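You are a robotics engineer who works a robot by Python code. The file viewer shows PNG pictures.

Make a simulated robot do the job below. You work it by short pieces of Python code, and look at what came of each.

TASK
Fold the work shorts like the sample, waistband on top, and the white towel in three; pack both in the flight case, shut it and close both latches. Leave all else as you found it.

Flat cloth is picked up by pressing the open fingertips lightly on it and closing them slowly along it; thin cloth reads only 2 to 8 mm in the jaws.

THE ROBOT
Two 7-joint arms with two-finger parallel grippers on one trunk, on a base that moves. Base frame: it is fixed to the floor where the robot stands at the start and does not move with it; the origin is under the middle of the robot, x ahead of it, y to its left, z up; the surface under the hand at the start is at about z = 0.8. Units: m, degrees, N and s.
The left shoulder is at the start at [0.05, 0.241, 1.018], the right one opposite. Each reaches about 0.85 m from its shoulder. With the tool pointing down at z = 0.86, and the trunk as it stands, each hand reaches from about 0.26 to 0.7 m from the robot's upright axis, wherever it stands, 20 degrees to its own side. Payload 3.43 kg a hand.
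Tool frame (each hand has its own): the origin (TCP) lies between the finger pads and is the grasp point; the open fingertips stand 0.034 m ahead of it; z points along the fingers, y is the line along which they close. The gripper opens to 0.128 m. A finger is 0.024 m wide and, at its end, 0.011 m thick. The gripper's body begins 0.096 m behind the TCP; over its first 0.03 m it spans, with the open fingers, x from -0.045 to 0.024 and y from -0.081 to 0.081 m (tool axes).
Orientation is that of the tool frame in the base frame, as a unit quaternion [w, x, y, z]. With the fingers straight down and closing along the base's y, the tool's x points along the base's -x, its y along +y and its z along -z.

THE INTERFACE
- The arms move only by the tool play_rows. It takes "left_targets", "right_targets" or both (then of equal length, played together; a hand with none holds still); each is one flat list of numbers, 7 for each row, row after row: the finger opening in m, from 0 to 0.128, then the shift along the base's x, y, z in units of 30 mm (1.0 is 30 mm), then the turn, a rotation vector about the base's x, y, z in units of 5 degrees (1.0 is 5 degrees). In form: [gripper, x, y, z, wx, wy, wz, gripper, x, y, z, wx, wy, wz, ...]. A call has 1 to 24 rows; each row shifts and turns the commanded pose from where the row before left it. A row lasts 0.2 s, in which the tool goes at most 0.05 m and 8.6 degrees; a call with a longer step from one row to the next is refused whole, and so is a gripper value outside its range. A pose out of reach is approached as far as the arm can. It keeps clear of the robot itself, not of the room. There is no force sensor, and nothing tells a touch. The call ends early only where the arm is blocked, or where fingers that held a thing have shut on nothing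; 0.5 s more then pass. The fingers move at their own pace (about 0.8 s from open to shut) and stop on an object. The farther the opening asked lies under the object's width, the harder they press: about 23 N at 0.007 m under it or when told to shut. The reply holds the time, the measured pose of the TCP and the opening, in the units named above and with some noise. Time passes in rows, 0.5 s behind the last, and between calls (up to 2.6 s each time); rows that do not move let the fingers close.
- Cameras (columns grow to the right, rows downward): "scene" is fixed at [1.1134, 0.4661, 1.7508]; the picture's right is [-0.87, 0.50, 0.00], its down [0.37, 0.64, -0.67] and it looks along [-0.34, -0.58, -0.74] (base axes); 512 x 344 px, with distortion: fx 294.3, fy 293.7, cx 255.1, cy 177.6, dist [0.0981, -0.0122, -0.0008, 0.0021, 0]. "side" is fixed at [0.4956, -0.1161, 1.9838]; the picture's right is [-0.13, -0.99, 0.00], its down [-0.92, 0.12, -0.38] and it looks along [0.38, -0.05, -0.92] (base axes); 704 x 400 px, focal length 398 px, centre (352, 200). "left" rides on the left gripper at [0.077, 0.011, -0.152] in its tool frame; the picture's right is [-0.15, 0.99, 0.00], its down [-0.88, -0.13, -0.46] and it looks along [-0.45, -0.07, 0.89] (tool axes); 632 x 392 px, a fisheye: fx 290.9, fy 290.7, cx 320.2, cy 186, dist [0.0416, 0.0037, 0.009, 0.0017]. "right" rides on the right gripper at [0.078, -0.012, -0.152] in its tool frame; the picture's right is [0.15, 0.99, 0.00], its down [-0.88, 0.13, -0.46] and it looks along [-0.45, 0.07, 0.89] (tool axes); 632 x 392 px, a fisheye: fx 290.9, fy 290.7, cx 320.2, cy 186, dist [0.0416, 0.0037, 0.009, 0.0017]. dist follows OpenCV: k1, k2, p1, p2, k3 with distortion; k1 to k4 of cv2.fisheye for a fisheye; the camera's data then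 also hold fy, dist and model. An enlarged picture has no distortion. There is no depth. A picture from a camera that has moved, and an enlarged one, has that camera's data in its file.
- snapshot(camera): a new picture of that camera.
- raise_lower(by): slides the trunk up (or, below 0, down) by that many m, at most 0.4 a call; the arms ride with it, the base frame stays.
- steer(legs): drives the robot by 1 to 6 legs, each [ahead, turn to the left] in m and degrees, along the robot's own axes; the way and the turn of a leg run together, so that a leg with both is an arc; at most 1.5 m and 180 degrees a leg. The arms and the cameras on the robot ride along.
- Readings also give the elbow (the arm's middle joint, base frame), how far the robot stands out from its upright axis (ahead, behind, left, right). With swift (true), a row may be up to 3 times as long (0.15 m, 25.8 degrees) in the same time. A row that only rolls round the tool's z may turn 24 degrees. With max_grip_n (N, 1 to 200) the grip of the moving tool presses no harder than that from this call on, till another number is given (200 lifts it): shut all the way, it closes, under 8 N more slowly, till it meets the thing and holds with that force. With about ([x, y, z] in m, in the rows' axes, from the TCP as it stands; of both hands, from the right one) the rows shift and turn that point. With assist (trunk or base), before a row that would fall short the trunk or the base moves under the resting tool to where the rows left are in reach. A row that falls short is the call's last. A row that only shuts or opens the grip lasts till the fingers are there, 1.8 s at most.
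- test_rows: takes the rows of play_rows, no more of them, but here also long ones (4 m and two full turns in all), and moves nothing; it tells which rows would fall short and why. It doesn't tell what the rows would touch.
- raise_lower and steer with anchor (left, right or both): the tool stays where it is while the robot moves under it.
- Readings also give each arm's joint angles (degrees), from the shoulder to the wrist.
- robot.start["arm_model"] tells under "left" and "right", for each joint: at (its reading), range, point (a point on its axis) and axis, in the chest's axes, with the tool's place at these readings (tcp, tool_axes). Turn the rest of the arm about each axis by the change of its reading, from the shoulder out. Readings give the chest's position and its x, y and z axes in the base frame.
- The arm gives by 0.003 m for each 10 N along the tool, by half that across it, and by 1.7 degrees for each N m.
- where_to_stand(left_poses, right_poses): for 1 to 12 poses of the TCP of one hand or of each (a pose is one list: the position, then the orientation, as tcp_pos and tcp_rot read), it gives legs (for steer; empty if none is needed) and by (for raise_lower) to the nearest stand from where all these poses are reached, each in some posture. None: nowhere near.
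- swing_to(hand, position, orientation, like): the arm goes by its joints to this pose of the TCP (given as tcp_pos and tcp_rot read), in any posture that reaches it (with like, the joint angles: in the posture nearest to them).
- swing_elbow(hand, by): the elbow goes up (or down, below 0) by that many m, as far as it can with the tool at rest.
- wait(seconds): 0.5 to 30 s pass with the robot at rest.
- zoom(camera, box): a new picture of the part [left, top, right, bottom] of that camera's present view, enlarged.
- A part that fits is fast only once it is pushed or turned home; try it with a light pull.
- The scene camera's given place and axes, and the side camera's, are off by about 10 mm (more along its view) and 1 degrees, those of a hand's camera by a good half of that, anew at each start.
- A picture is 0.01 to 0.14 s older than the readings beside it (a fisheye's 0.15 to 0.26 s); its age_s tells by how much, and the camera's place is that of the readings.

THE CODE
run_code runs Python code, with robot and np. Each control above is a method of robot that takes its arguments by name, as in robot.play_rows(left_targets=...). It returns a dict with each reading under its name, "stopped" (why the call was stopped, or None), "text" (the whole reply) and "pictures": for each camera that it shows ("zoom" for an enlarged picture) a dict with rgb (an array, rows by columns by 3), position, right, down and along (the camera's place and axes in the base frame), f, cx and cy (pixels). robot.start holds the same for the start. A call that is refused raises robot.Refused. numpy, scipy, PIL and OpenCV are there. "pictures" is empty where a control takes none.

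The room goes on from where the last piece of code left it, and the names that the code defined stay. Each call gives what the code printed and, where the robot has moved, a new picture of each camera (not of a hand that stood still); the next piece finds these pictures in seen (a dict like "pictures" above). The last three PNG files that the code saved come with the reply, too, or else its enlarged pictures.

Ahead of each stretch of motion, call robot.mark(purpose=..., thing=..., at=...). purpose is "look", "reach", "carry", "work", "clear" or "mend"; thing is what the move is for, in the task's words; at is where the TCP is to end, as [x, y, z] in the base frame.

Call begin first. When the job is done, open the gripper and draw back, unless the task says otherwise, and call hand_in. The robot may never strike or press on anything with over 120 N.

Request:
begin()

```text
The code runs in /workdir/runs/start0.
t: 0.0
left_tcp_pos: [0.4807, 0.1654, 1.059]
left_tcp_rot: [0.0, -0.001, 1.0, 0.0]
left_opening: 0.128
left_joint angles: [141.8, 21.4, -123.9, 71.7, 137.2, -97.4, 38.6]
left_elbow: [0.241, 0.339, 1.242]
right_tcp_pos: [0.4445, -0.2459, 1.0714]
right_tcp_rot: [0.0, 0.0, 1.0, 0.0]
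right_opening: 0.128
right_joint angles: [148.6, 34.4, -126.4, 81.1, -45.9, 100.8, -144.7]
right_elbow: [0.198, -0.403, 1.238]
trunk travel left (down, up): [-0.189, 0.212]
robot x, y, heading: [0.0006, 0.0021, 0.1]
stands out: [0.53, 0.28, 0.41, 0.48]
chest position: [0.0, -0.0, 1.0176]
chest axes: [[1.0, 0.0, 0.0], [0.0, 1.0, 0.0], [0.0, 0.0, 1.0]]
at 0 s; pictures: scene, right, left, side
```

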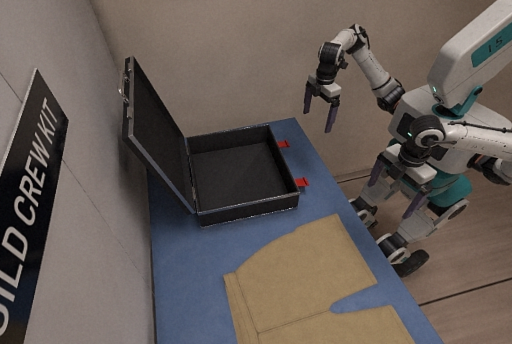

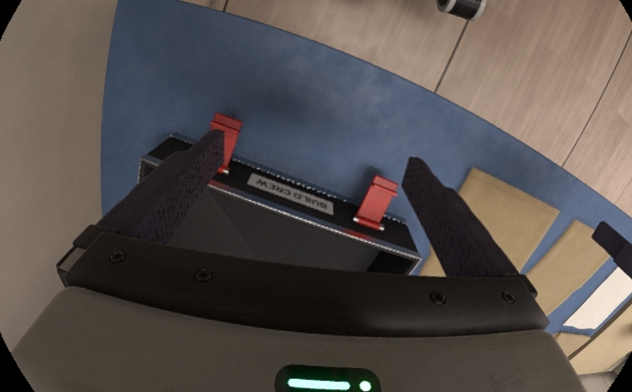

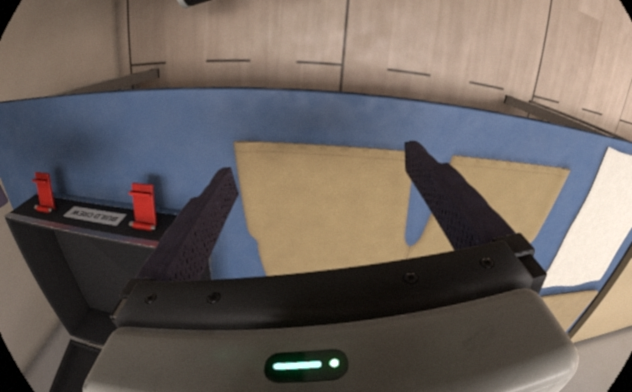

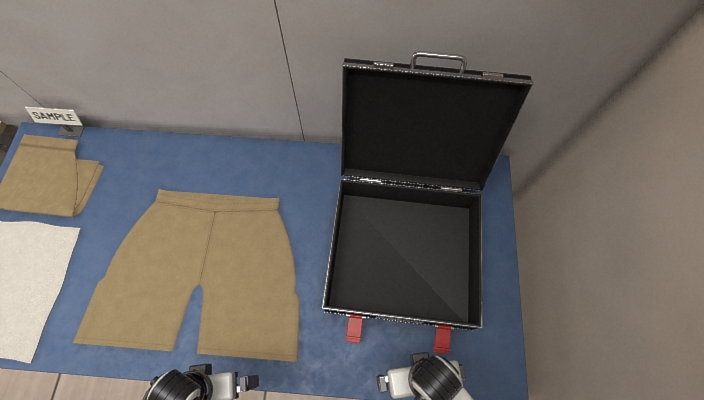

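```python
print(robot.start.keys())
for k,v in robot.start['pictures'].items():
    print(k,{a:(b if a!='rgb' else b.shape) for a,b in v.items()})
print(robot.start['arm_model'])
r=robot.zoom(camera='side',box=[0,90,170,240])
r=robot.zoom(camera='side',box=[50,170,330,380])
r=robot.zoom(camera='side',box=[290,30,560,370])
```

```text
dict_keys(['stopped', 'text', 't', 'left_tcp_pos', 'left_tcp_rot', 'left_opening', 'left_joint angles', 'left_elbow', 'right_tcp_pos', 'right_tcp_rot', 'right_opening', 'right_joint angles', 'right_elbow', 'trunk travel left (down, up)', 'robot x, y, heading', 'stands out', 'chest position', 'chest axes', 'pictures', 'arm_model'])
scene {'position': array([1.1134, 0.4661, 1.7508]), 'right': array([-0.8668,  0.4987,  0.    ]), 'down': array([ 0.368 ,  0.6396, -0.6749]), 'along': array([-0.3366, -0.585 , -0.7379]), 'f': 294.3, 'cx': 255.1, 'cy': 177.6, 'fy': 293.7, 'dist': array([ 0.0981, -0.0122, -0.0008,  0.0021,  0.    ]), 'model': 'radial', 'age_s': 0.107, 'rgb': (344, 512, 3)}
right {'position': array([ 0.3669, -0.2561,  1.2249]), 'right': array([-0.1465,  0.9892,  0.0023]), 'down': array([0.8808, 0.1293, 0.4554]), 'along': array([ 0.4503,  0.0687, -0.8903]), 'f': 290.9, 'cx': 320.2, 'cy': 186.0, 'fy': 290.7, 'dist': array([0.0416, 0.0037, 0.009 , 0.0017]), 'model': 'fisheye', 'age_s': 0.205, 'rgb': (392, 632, 3)}
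left {'position': array([0.4035, 0.1772, 1.2112]), 'right': array([0.1451, 0.9895, 0.0017]), 'down': array([ 0.8811, -0.13  ,  0.4546]), 'along': array([ 0.45  , -0.0645, -0.8906]), 'f': 290.9, 'cx': 320.2, 'cy': 186.0, 'fy': 290.7, 'dist': array([0.0416, 0.0037, 0.009 , 0.0017]), 'model': 'fisheye', 'age_s': 0.204, 'rgb': (392, 632, 3)}
side {'position': array([ 0.4956, -0.1161,  1.9838]), 'right': array([-0.1333, -0.9911,  0.    ]), 'down': array([-0.9157,  0.1232, -0.3825]), 'along': array([ 0.3791, -0.051 , -0.924 ]), 'f': 398.4, 'cx': 352.0, 'cy': 200.0, 'age_s': 0.133, 'rgb': (400, 704, 3)}
{'left': {'at': [141.76, 21.43, -123.95, 71.67, 137.21, -97.38, 38.6], 'range': [[-66.0, 170.0], [-23.0, 147.0], [-147.0, 147.0], [2.0, 144.0], [-164.0, 164.0], [-115.0, 115.0], [-172.0, 172.0]], 'point': [[0.05, 0.1768, 0.0], [0.05, 0.2412, 0.0], [0.1036, 0.2751, 0.068], [0.2411, 0.339, 0.2245], [0.3226, 0.2914, 0.2513], [0.4808, 0.1653, 0.2774], [0.4808, 0.1653, 0.2224]], 'axis': [[0.0, -1.0, 0.0], [-0.7855, 0.0, 0.6189], [-0.5761, -0.3653, -0.7312], [0.5253, 0.5198, -0.6737], [-0.7756, 0.6181, -0.1279], [-0.6232, -0.7821, -0.0001], [0.0004, -0.0004, 1.0]], 'slides': [False, False, False, False, False, False, False], 'tcp': [0.4807, 0.1654, 0.0414], 'tool_axes': [[-1.0, -0.0009, 0.0004], [-0.0009, 1.0, 0.0004], [-0.0004, 0.0004, -1.0]]}, 'right': {'at': [148.64, 34.44, -126.45, 81.09, -45.86, 100.78, -144.66], 'range': [[-66.0, 170.0], [-23.0, 147.0], [-147.0, 147.0], [2.0, 144.0], [-164.0, 164.0], [-115.0, 115.0], [-172.0, 172.0]], 'point': [[0.05, -0.1767, 0.0], [0.05, -0.2411, 0.0], [0.0899, -0.2937, 0.0655], [0.1979, -0.4032, 0.2199], [0.281, -0.3619, 0.2516], [0.4445, -0.2461, 0.2898], [0.4445, -0.246, 0.2348]], 'axis': [[0.0, -1.0, 0.0], [0.854, 0.0, -0.5203], [0.4291, -0.5655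, 0.7043], [-0.5121, 0.49, 0.7055], [0.8015, 0.5679, 0.1874], [-0.5782, 0.8159, 0.0007], [-0.0001, 0.0008, -1.0]], 'slides': [False, False, False, False, False, False, False], 'tcp': [0.4445, -0.2459, 0.0538], 'tool_axes': [[-1.0, 0.0003, 0.0001], [0.0003, 1.0, 0.0008], [-0.0001, 0.0008, -1.0]]}}
at 0 s; pictures: 002_zoom.png, 003_zoom.png, 004_zoom.png
```

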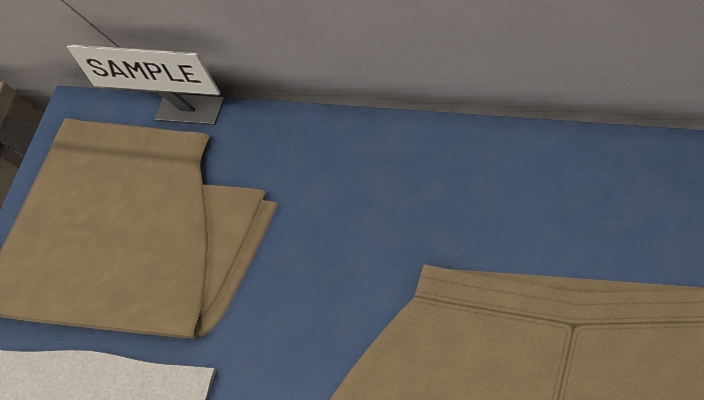

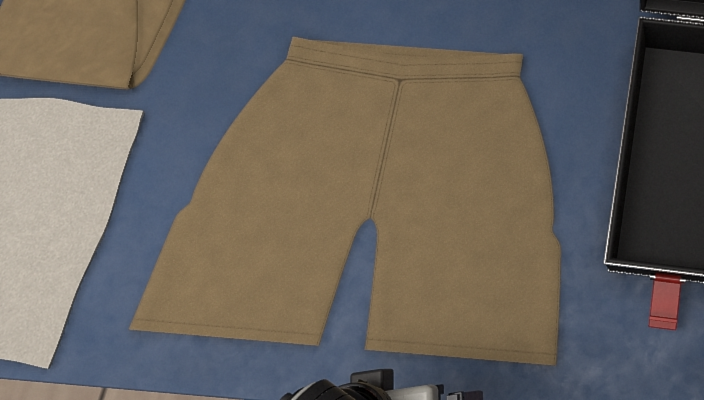

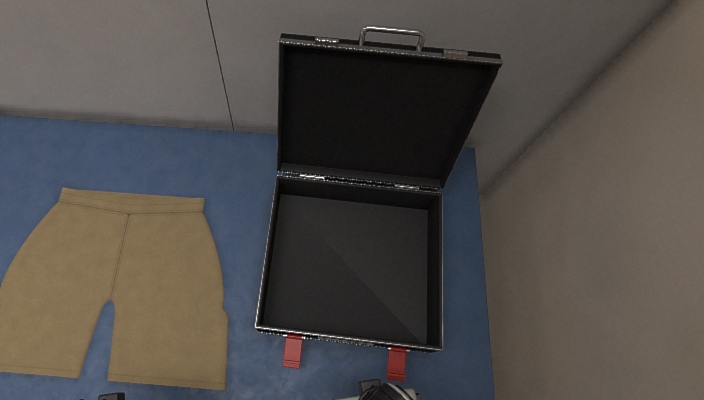

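```python
import cv2
from PIL import Image, ImageDraw
def cam_axes(p): return np.array([p['right'],p['down'],p['along']],float)
def proj(p,P):
    P=np.asarray(P,float); sh=P.shape[:-1]; P=P.reshape(-1,3)
    c=(P-p['position'])@cam_axes(p).T
    fx=p['f']; fy=p.get('fy',fx); m=p.get('model')
    if m=='fisheye':
        r=np.hypot(c[:,0],c[:,1]); th=np.arctan2(r,c[:,2]); k=p['dist']
        td=th*(1+k[0]*th**2+k[1]*th**4+k[2]*th**6+k[3]*th**8)
        x=c[:,0]/np.maximum(r,1e-9)*td; y=c[:,1]/np.maximum(r,1e-9)*td
    else:
        x=c[:,0]/c[:,2]; y=c[:,1]/c[:,2]
        if m=='radial':
            k1,k2,p1,p2,k3=p['dist']; r2=x*x+y*y; d=1+k1*r2+k2*r2**2+k3*r2**3
            x,y=x*d+2*p1*x*y+p2*(r2+2*x*x), y*d+p1*(r2+2*y*y)+2*p2*x*y
    return np.stack([fx*x+p['cx'],fy*y+p['cy']],-1).reshape(sh+(2,))
def ray(p,uv):
    fx=p['f']; fy=p.get('fy',fx); m=p.get('model')
    K=np.array([[fx,0,p['cx']],[0,fy,p['cy']],[0,0,1.]])
    u=np.array(uv,float).reshape(1,1,2)
    if m=='fisheye':
        x=(uv[0]-p['cx'])/fx; y=(uv[1]-p['cy'])/fy; td=np.hypot(x,y); k=p['dist']; th=td
        for i in range(30): th=td/(1+k[0]*th**2+k[1]*th**4+k[2]*th**6+k[3]*th**8)
        c=np.array([np.sin(th)*x/max(td,1e-9),np.sin(th)*y/max(td,1e-9),np.cos(th)])
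    elif m=='radial':
        xy=cv2.undistortPoints(u,K,np.array(p['dist'])).ravel(); c=np.array([xy[0],xy[1],1])
    else: c=np.array([(uv[0]-p['cx'])/fx,(uv[1]-p['cy'])/fy,1])
    d=cam_axes(p).T@c
    return d/np.linalg.norm(d)
def hit(p,uv,z):
    d=ray(p,uv); o=np.array(p['position']); return o+d*(z-o[2])/d[2]
def tri(obs):
    A=np.zeros((3,3)); b=np.zeros(3)
    for p,uv in obs:
        d=ray(p,uv); M=np.eye(3)-np.outer(d,d); A+=M; b+=M@p['position']
    X=np.linalg.solve(A,b)
    return X,[np.round(proj(p,X)-np.array(uv),1) for p,uv in obs]
def top(p,x0,x1,y0,y1,z,res=0.001,name=None,grid=0.05):
    xs=np.arange(x1,x0,-res); ys=np.arange(y1,y0,-res)
    X,Y=np.meshgrid(xs,ys,indexing='ij')
    uv=proj(p,np.stack([X,Y,np.full_like(X,z)],-1)).astype(np.float32)
    im=cv2.remap(np.ascontiguousarray(p['rgb']),uv[...,0],uv[...,1],cv2.INTER_CUBIC)
    I=Image.fromarray(im); d=ImageDraw.Draw(I,'RGBA')
    if grid:
        for x in np.arange(np.ceil(x0/grid)*grid,x1,grid):
            r=(x1-x)/res; d.line([(0,r),(I.width,r)],fill=(255,255,0,60)); d.text((2,r),f'{x:.2f}',fill=(255,255,0,255))
        for y in np.arange(np.ceil(y0/grid)*grid,y1,grid):
            c=(y1-y)/res; d.line([(c,0),(c,I.height)],fill=(255,255,0,60)); d.text((c,2),f'{y:.2f}',fill=(255,255,0,255))
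    if name: I.save(name)
    return I
S0=robot.start['pictures']
top(S0['side'],0.3,1.3,-0.7,1.1,0.8,0.0015,'a.png',0.1)
top(S0['scene'],0.3,1.3,-0.7,1.1,0.8,0.0015,'b.png',0.1)
top(S0['left'],0.3,1.3,-0.7,1.1,0.8,0.0015,'c.png',0.1)
```

```text
at 0 s; pictures: a.png, b.png, c.png
```

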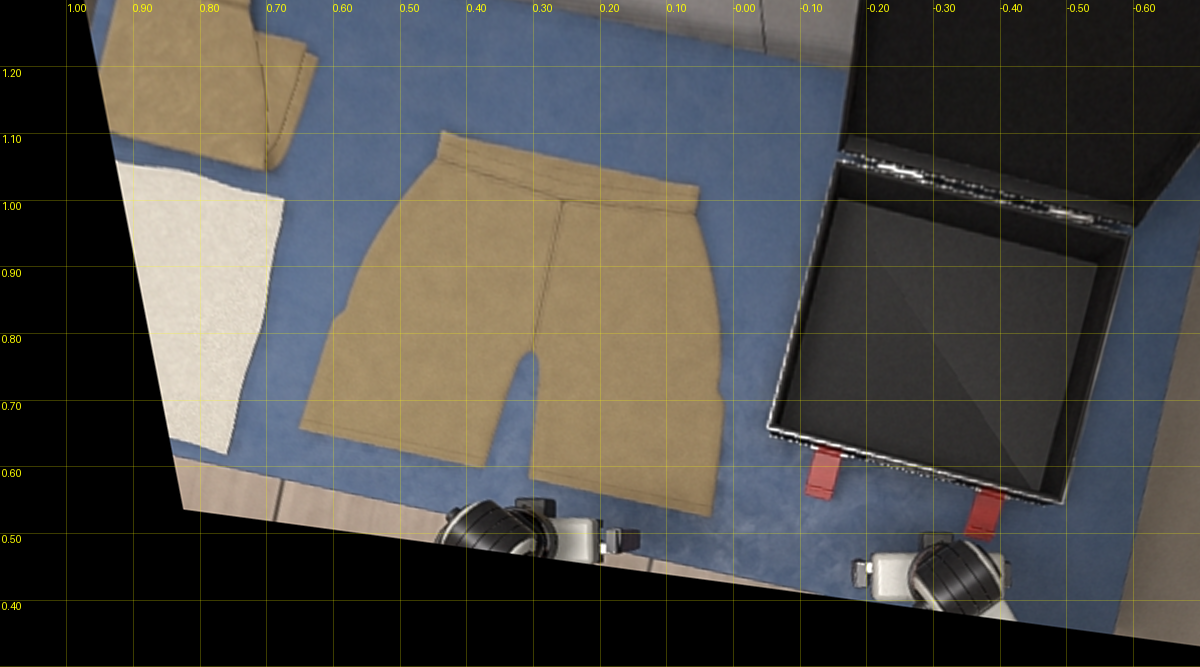

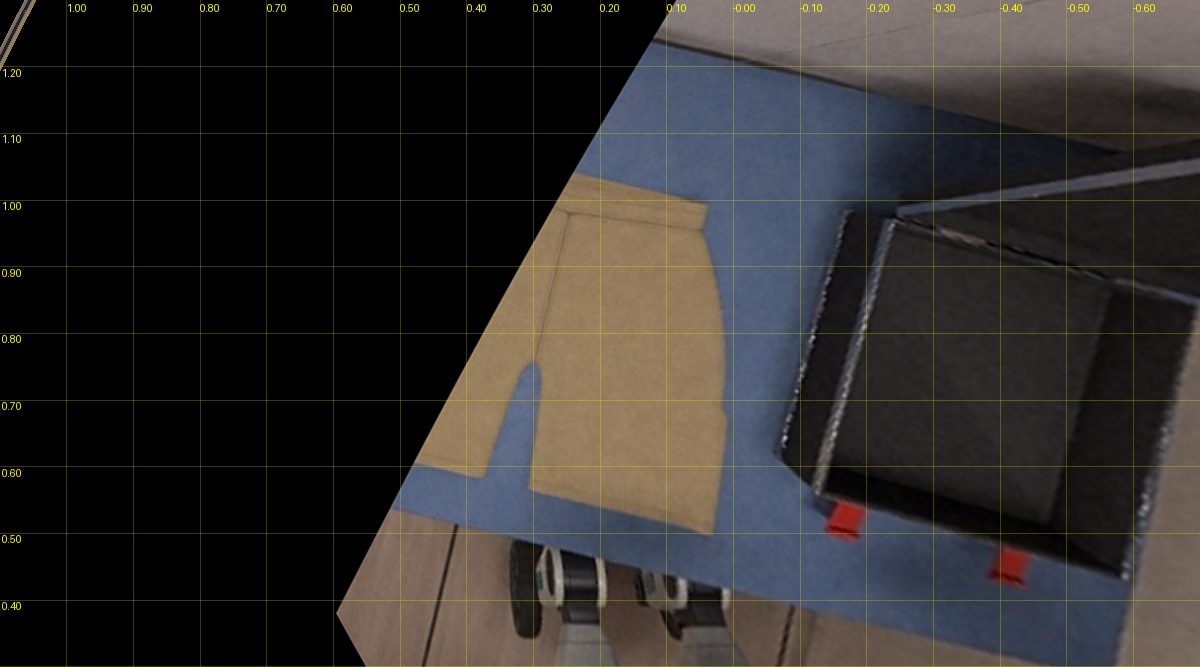

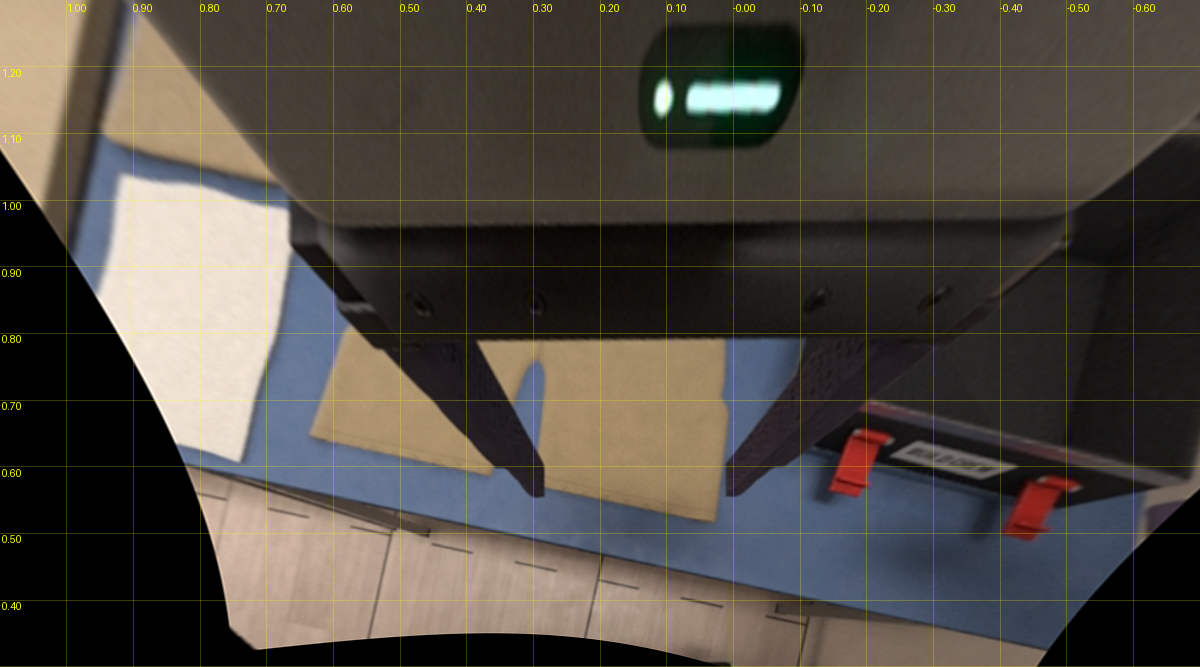

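```python
Z={}
Z['sample']=robot.zoom(camera='side',box=[0,125,120,225])['pictures']['zoom']
Z['ltow']=robot.zoom(camera='left',box=[472,110,632,370])['pictures']['zoom']
Z['rlat']=robot.zoom(camera='right',box=[130,90,440,280])['pictures']['zoom']
print({a:(b if a!='rgb' else b.shape) for a,b in Z['ltow'].items()})
```

```text
{'position': array([0.4035, 0.1772, 1.2112]), 'right': array([0.1451, 0.9895, 0.0017]), 'down': array([ 0.8811, -0.13  ,  0.4546]), 'along': array([ 0.45  , -0.0645, -0.8906]), 'f': 248.2, 'cx': 99.6, 'cy': 99.6, 'age_s': 0.204, 'rgb': (632, 632, 3)}
at 0 s; pictures: 005_zoom.png, 006_zoom.png, 007_zoom.png
```

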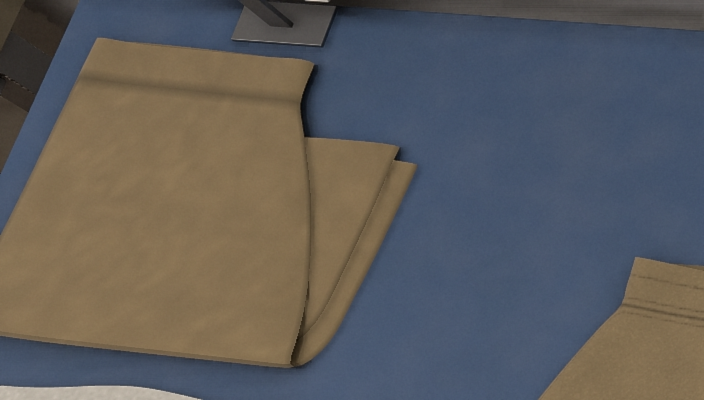

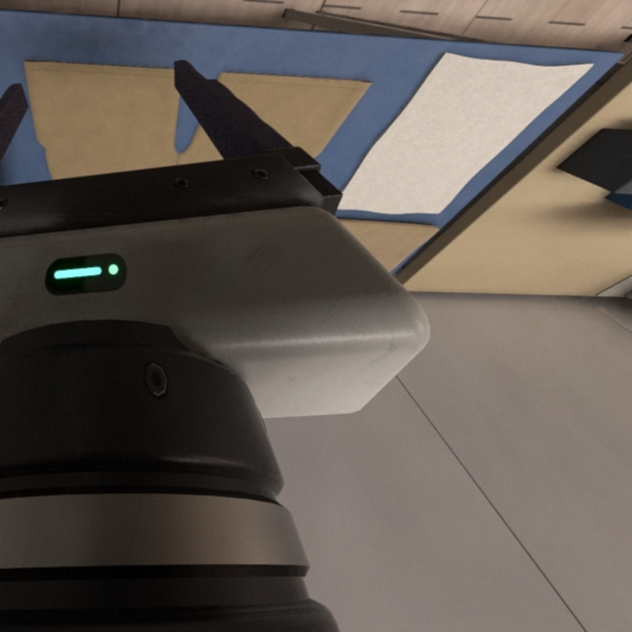

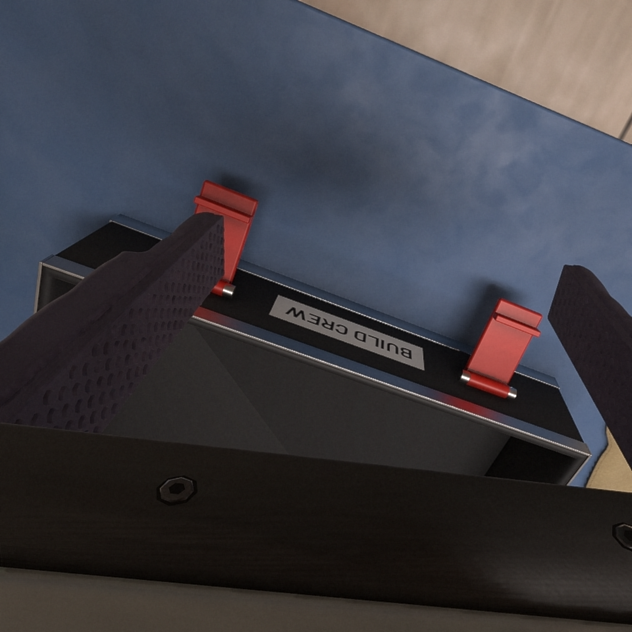

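```python
Z['sclat']=robot.zoom(camera='scene',box=[245,120,335,210])['pictures']['zoom']
Z['sclid']=robot.zoom(camera='scene',box=[90,45,220,175])['pictures']['zoom']
Z['sdlid']=robot.zoom(camera='side',box=[335,40,545,120])['pictures']['zoom']
```

```text
at 0 s; pictures: 008_zoom.png, 009_zoom.png, 010_zoom.png
```

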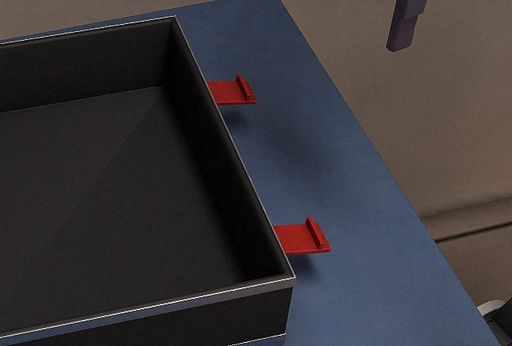

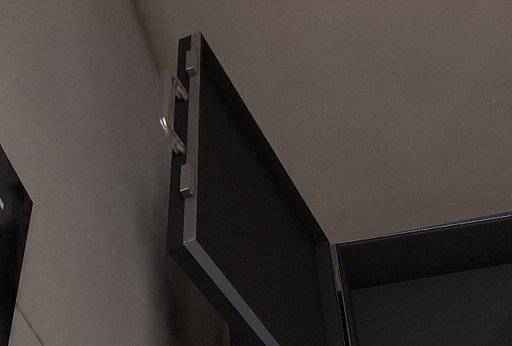

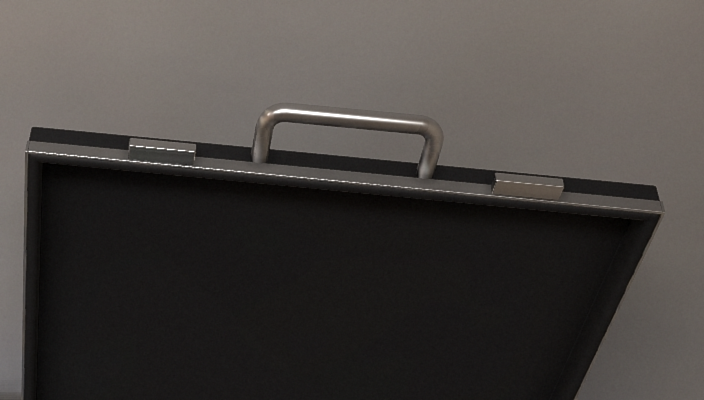

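```python
Z['rob']=robot.zoom(camera='scene',box=[320,80,512,290])['pictures']['zoom']
Z['lfloor']=robot.zoom(camera='left',box=[100,0,560,200])['pictures']['zoom']
Z['rfloor']=robot.zoom(camera='right',box=[330,0,632,250])['pictures']['zoom']
```

```text
at 0 s; pictures: 011_zoom.png, 012_zoom.png, 013_zoom.png
```

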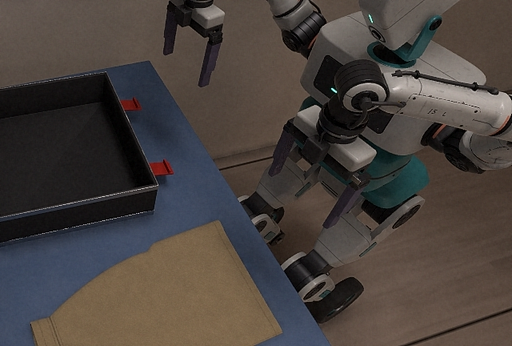

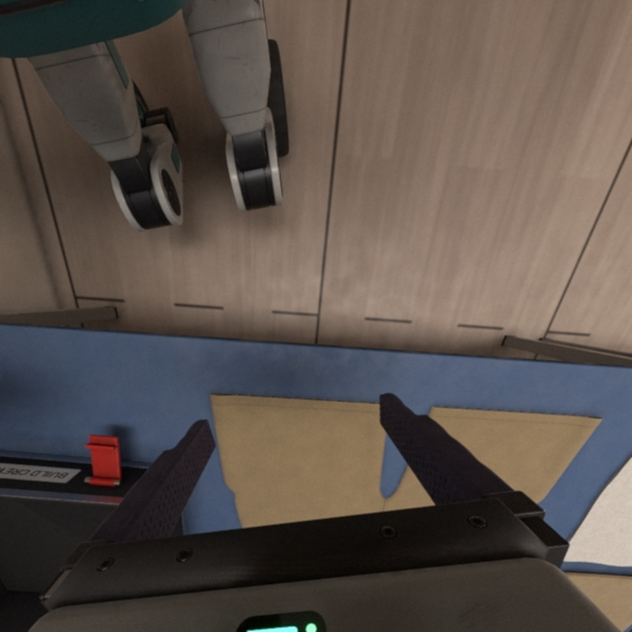

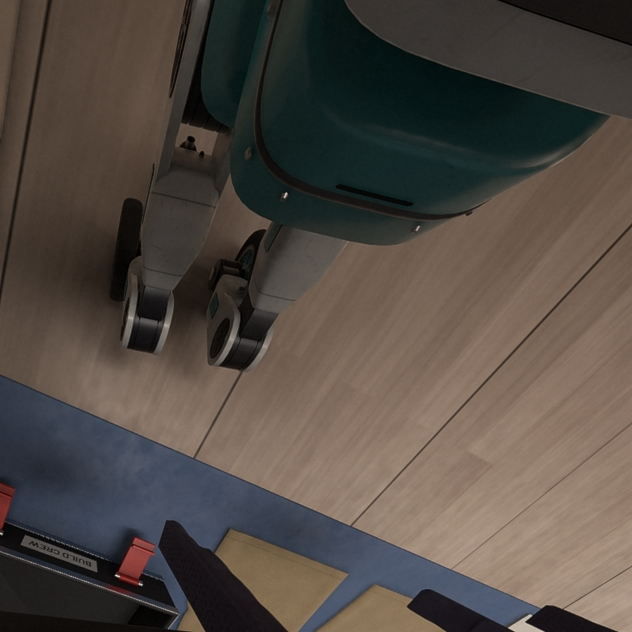

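```python
Z['sdsh']=robot.zoom(camera='side',box=[50,170,330,380])['pictures']['zoom']
Z['scsh']=robot.zoom(camera='scene',box=[215,205,420,344])['pictures']['zoom']
Z['sccase']=robot.zoom(camera='scene',box=[165,110,335,230])['pictures']['zoom']
Z['sdcase']=robot.zoom(camera='side',box=[300,280,510,400])['pictures']['zoom']
for k in ['scsh','sccase','sdcase']:
    Image.fromarray(Z[k]['rgb']).resize((Z[k]['rgb'].shape[1]*2,Z[k]['rgb'].shape[0]*2),Image.BICUBIC).save(k+'.png')
```

```text
at 0 s; pictures: scsh.png, sccase.png, sdcase.png
```

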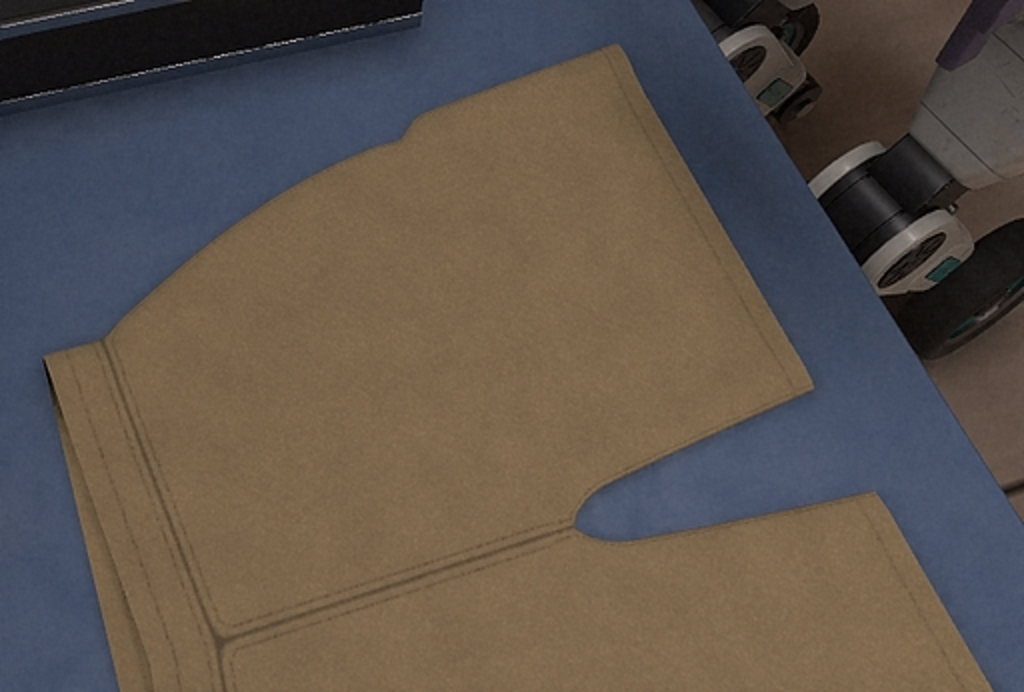

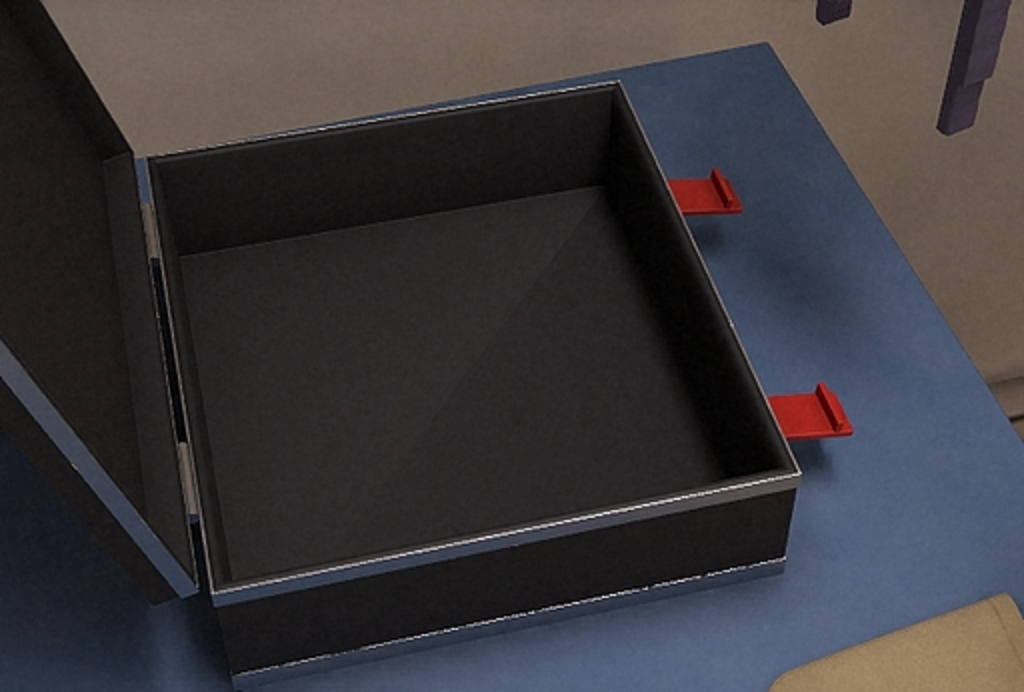

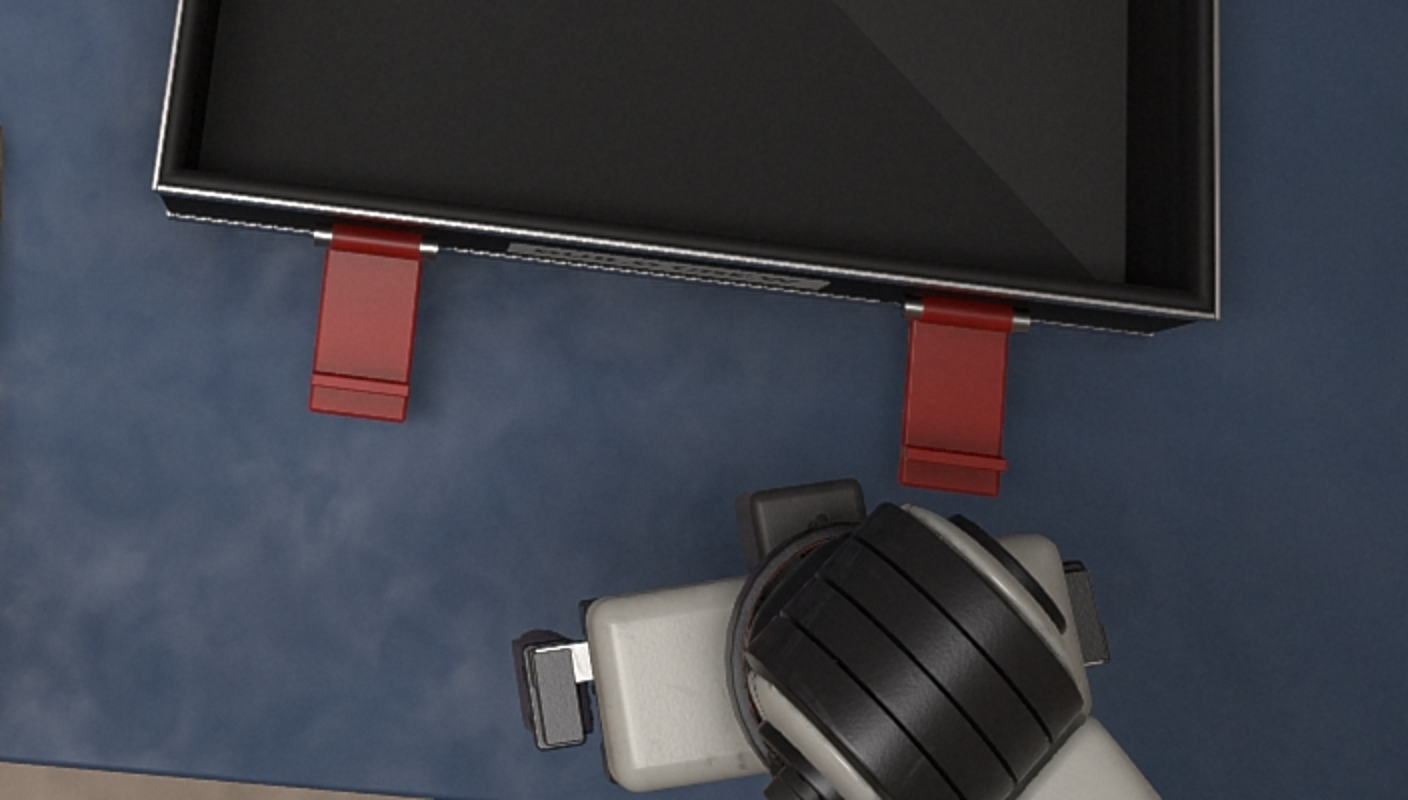

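```python
from scipy.spatial.transform import Rotation as Rot
from scipy.optimize import least_squares
CAM={'sdsh':'side','scsh':'scene','sccase':'scene','sdcase':'side','rlat':'right','lfloor':'left','ltow':'left','rfloor':'right','rob':'scene','sclid':'scene','sdlid':'side','sample':'side','sclat':'scene'}
def h(u,v): return ((u+0.5)/2-0.5,(v+0.5)/2-0.5)
OBS={
'scsh':dict(A=h(617,44),B=h(814,388),C=h(876,492),E=h(575,523),F=h(44,357),W=h(222,641)),
'sdsh':dict(A=(556,365),B=(366,349),C=(320,346),D=(129,329),E=(370,217),F=(522,54),G=(292,37),W=(400,80),H=(48,368),I=(143,110)),
'sccase':dict(CFL=h(801,474),CFR=h(620,81),CBL=h(213,593),CBR=h(148,157),LL1=h(853,431),RL1=h(742,209),fr1=h(955,129),fr2=h(833,19)),
'sdcase':dict(CFL=h(154,188),CFR=h(1219,318),LL1=h(310,411),LL2=h(405,421),RL1=h(899,485),RL2=h(998,495)),
'rlat':dict(CFL=(591,453),CFR=(39,262),LL1=(542,315),LL2=(499,298),RL1=(258,200),RL2=(206,179)),
'lfloor':dict(A=(211,395),C=(432,407),D=(601,418),E=(387,498),LL1=(119,436),LL2=(89,435)),
'ltow':dict(A=(24,61),C=(221,72),D=(371,81),E=(180,151),H=(446,53),J=(593,65),K=(440,213)),
'rfloor':dict(A=(231,528),B=(347,573),C=(378,585)),
'sclid':dict(LTL=(197,241),LTR=(201,32)),
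'sdlid':dict(LTL=(26,152),LTR=(664,212)),
}
KNOWN={'fr1':np.array([0.4445,-0.2459+0.0695,1.0714-0.034]),'fr2':np.array([0.4445,-0.2459-0.0695,1.0714-0.034])}
def corr(p,c):
    # c: rotation in camera axes (3), translation in camera axes (3)
    q=dict(p); A=cam_axes(p); 
    U,_,Vt=np.linalg.svd(A); A=U@Vt
    A2=Rot.from_rotvec(c[:3]).as_matrix()@A
    q['right'],q['down'],q['along']=A2
    q['position']=np.array(p['position'])+A.T@c[3:]
    return q
names=['side','scene','left','right']
FLAT=list('ABCDEFGWHIJK')
def ba(OBS,CAM,Z,KNOWN,flat=FLAT,zprior=(0.803,0.01)):
    pts=sorted({k for o in OBS.values() for k in o if k not in KNOWN})
    X0=[]
    for k in pts:
        ob=[(Z[z],o[k]) for z,o in OBS.items() if k in o]
        cams={tuple(np.round(p['position'],2)) for p,_ in ob}
        X0.append(tri(ob)[0] if len(cams)>1 else hit(ob[0][0],ob[0][1],0.805 if k in flat else 0.9))
    x0=np.r_[np.zeros(24),zprior[0],np.ravel(X0)]
    def res(x):
        C={n:x[6*i:6*i+6] for i,n in enumerate(names)}; P=dict(zip(pts,x[25:].reshape(-1,3))); r=[]
        for z,o in OBS.items():
            q=corr(Z[z],C[CAM[z]])
            for k,uv in o.items():
                r+=list((proj(q,KNOWN[k] if k in KNOWN else P[k])-uv)/(2.0 if k in KNOWN else 1.0))
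        for n in names:
            s=1 if n in('side','scene') else 0.55
            r+=list(C[n][:3]/np.radians(0.7*s))+list(C[n][3:]/(np.array([0.007,0.007,0.012])*s))
        for k in pts:
            if k in flat: r.append((P[k][2]-x[24])/0.002)
            else: r.append((P[k][2]-0.9)/1.0)
        r.append((x[24]-zprior[0])/zprior[1])
        return np.array(r)
    s=least_squares(res,x0,x_scale=0.01)
    return {n:s.x[6*i:6*i+6] for i,n in enumerate(names)},dict(zip(pts,s.x[25:].reshape(-1,3))),s
CC,PT,s=ba(OBS,CAM,Z,KNOWN)
np.set_printoptions(precision=4,suppress=True,linewidth=150)
print(s.cost,len(s.fun),s.x[24],np.abs(s.fun).max())
for n in names: print(n,np.degrees(CC[n][:3]),CC[n][3:])
for k,v in PT.items(): print(k,v)
```

```text
23.997722651380077 159 0.8008882067065499 2.101832773464764
side [ 0.6503 -0.2414 -0.1809] [ 0.0037 -0.0006 -0.0027]
scene [0.2658 0.392  0.6968] [-0.0046 -0.004  -0.0003]
left [-0.0213  0.0084 -0.2526] [-0.0025 -0.0028 -0.0118]
right [0.1002 0.1482 0.1097] [0.0015 0.0031 0.005 ]
A [0.5103 0.0275 0.8037]
B [0.57   0.3012 0.7978]
C [0.5846 0.3694 0.8008]
CBL [ 0.995  -0.1635  0.9   ]
CBR [ 0.8858 -0.5723  0.9   ]
CFL [ 0.6296 -0.0627  0.9058]
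CFR [ 0.524  -0.4662  0.9106]
D [0.6455 0.6443 0.8006]
E [0.7605 0.2952 0.7999]
F [1.0013 0.0411 0.802 ]
G [1.0869 0.4269 0.8009]
H [0.6072 0.7539 0.8013]
I [0.9882 0.6625 0.8009]
J [0.6715 1.0264 0.8009]
K [1.0488 0.9367 0.8009]
LL1 [ 0.5416 -0.1125  0.8475]
LL2 [ 0.5318 -0.1508  0.85  ]
LTL [ 1.0985 -0.1848  1.2746]
LTR [ 0.9922 -0.5885  1.2775]
RL1 [ 0.4811 -0.3425  0.8497]
RL2 [ 0.472 -0.381  0.846]
W [0.9832 0.2467 0.8008]
at 0 s; pictures: none, as the robot has not moved
```

```python
def CP(p,cam): return corr(p,CC[cam])
Z['lb']=robot.zoom(camera='left',box=[0,0,260,130])['pictures']['zoom']
Z['rb']=robot.zoom(camera='right',box=[420,0,632,130])['pictures']['zoom']
Z['rob2']=robot.zoom(camera='scene',box=[370,90,490,230])['pictures']['zoom']
print(tri([(CP(Z['lfloor'],'left'),(258,208)),(CP(Z['rfloor'],'right'),(240,370))]))
```

```text
(array([0.212 , 0.1214, 0.436 ]), [array([-0. , -0.3]), array([-0.1,  0.2])])
at 0 s; pictures: 018_zoom.png, 019_zoom.png, 020_zoom.png
```

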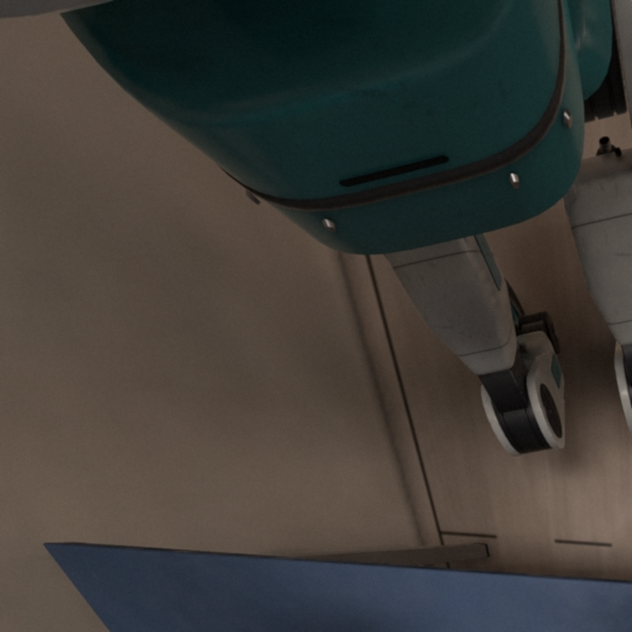

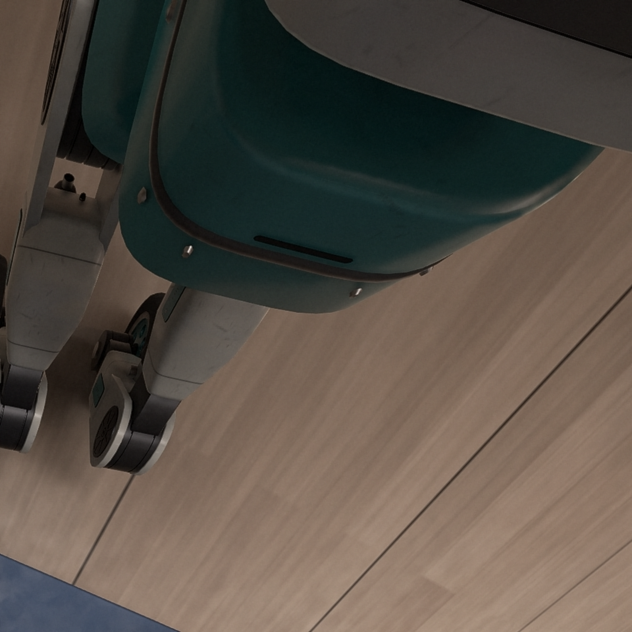

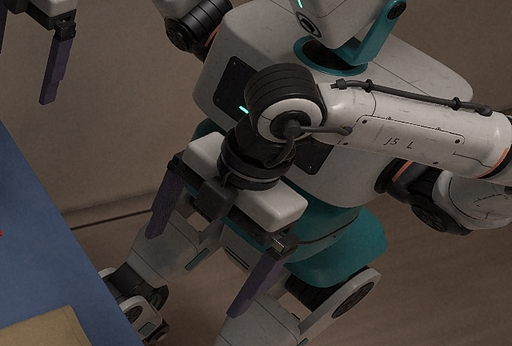

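```python
lb,rb=CP(Z['lb'],'left'),CP(Z['rb'],'right')
for a,b in [((329,224),(188,251)),((514,179),(358,292)),((343,183),(256,238)),((446,159),(351,260)),((253,197),(142,195))]:
    print(tri([(lb,a),(rb,b)]))
# table edge
sd=CP(S0['side'],'side'); sc=CP(S0['scene'],'scene')
E1=hit(lb,(44,544),0.8); E2=hit(CP(Z['ltow'],'left'),(622,53),0.8); E3=hit(CP(Z['sccase'],'scene'),h(768,42),0.8); E4=hit(CP(Z['lfloor'],'left'),(320,345),0.8)
print(E1,E2,E3,E4)
d=E2-E3; print(np.degrees(np.arctan2(d[0],d[1])))
print('legs',hit(lb,(487,550),0),hit(CP(Z['lfloor'],'left'),(505,341),0),hit(CP(Z['lfloor'],'left'),(116,312),0))
print('wall foot',hit(lb,(420,530),0),hit(lb,(345,270),0))
print('far edge',hit(sd,(25,123),0.8),hit(sd,(300,141),0.8),hit(sd,(509,156),0.8))
```

```text
(array([ 0.139 , -0.0786,  0.8189]), [array([1.7, 3. ]), array([ 1.4, -2.8])])
(array([0.1395, 0.0755, 0.8191]), [array([0.9, 3.1]), array([ 2. , -2.4])])
(array([ 0.1387, -0.041 ,  0.8427]), [array([2.2, 4.1]), array([ 2.2, -3.6])])
(array([0.1393, 0.0377, 0.8434]), [array([1. , 2.5]), array([ 1.5, -2. ])])
(array([ 0.1174, -0.1283,  0.8185]), [array([1.7, 2.5]), array([ 1. , -2.5])])
[ 0.2963 -0.5768  0.8   ] [0.655  1.0622 0.8   ] [ 0.2964 -0.571   0.8   ] [0.464  0.2024 0.8   ]
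12.38242334922735
legs [ 0.3488 -0.5365  0.    ] [0.6941 1.0187 0.    ] [ 0.3477 -0.5359  0.    ]
wall foot [ 0.2578 -0.7307  0.    ] [-0.3144 -0.6078  0.    ]
far edge [1.4052 0.8956 0.8   ] [ 1.204  -0.0426  0.8   ] [ 1.0508 -0.7331  0.8   ]
at 0 s; pictures: none, as the robot has not moved
```

```python
TH=np.radians(-12.4)
RT=Rot.from_euler('z',TH).as_matrix()   # table axes -> base
def T2B(p): return RT@np.array(p,float)
def B2T(p): return RT.T@np.array(p,float)
def topT(p,u0,u1,v0,v1,z,res=0.001,name=None,grid=0.05,marks=()):
    us=np.arange(u1,u0,-res); vs=np.arange(v1,v0,-res)
    U,V=np.meshgrid(us,vs,indexing='ij')
    P=np.stack([U,V,np.full_like(U,z)],-1)@RT.T
    uv=proj(p,P).astype(np.float32)
    im=cv2.remap(np.ascontiguousarray(p['rgb']),uv[...,0],uv[...,1],cv2.INTER_CUBIC)
    I=Image.fromarray(im); d=ImageDraw.Draw(I,'RGBA')
    if grid:
        for x in np.arange(np.ceil(u0/grid)*grid,u1,grid):
            r=(u1-x)/res; d.line([(0,r),(I.width,r)],fill=(255,255,0,50)); d.text((2,r),f'{x:.2f}',fill=(255,255,0,255))
        for y in np.arange(np.ceil(v0/grid)*grid,v1,grid):
            c=(v1-y)/res; d.line([(c,0),(c,I.height)],fill=(255,255,0,50)); d.text((c,2),f'{y:.2f}',fill=(255,255,0,255))
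    for m in marks:
        r=(u1-m[0])/res; c=(v1-m[1])/res; d.ellipse([c-3,r-3,c+3,r+3],outline=(255,0,0,255))
    if name: I.save(name)
    return I
for k,v in PT.items(): print(k,B2T(v))
print('edge',B2T(E2),B2T(E3),B2T(E4))
topT(CP(Z['sdsh'],'side'),0.4,1.05,0.05,0.95,0.803,0.0008,'a.png')
topT(CP(Z['sample'],'side'),0.8,1.25,0.75,1.25,0.81,0.0006,'b.png')
topT(CP(Z['ltow'],'left'),0.38,0.95,0.7,1.3,0.802,0.0008,'c.png')
```

```text
A [0.4925 0.1364 0.8037]
B [0.492  0.4165 0.7978]
C [0.4916 0.4863 0.8008]
CBL [1.0069 0.054  0.9   ]
CBR [ 0.988  -0.3687  0.9   ]
CFL [0.6284 0.0739 0.9058]
CFR [ 0.6119 -0.3428  0.9106]
D [0.4921 0.7679 0.8006]
E [0.6794 0.4516 0.7999]
F [0.9691 0.2552 0.802 ]
G [0.9698 0.6504 0.8009]
H [0.4312 0.8667 0.8013]
I [0.8229 0.8593 0.8009]
J [0.4354 1.1466 0.8009]
K [0.8232 1.14   0.8009]
LL1 [0.5532 0.0064 0.8475]
LL2 [ 0.5517 -0.0331  0.85  ]
LTL [1.1125 0.0554 1.2746]
LTR [ 1.0954 -0.3617  1.2775]
RL1 [ 0.5434 -0.2312  0.8497]
RL2 [ 0.5428 -0.2708  0.846 ]
W [0.9073 0.452  0.8008]
edge [0.4116 1.178  0.8   ] [ 0.4121 -0.494   0.8   ] [0.4097 0.2973 0.8   ]
at 0 s; pictures: a.png, b.png, c.png
```

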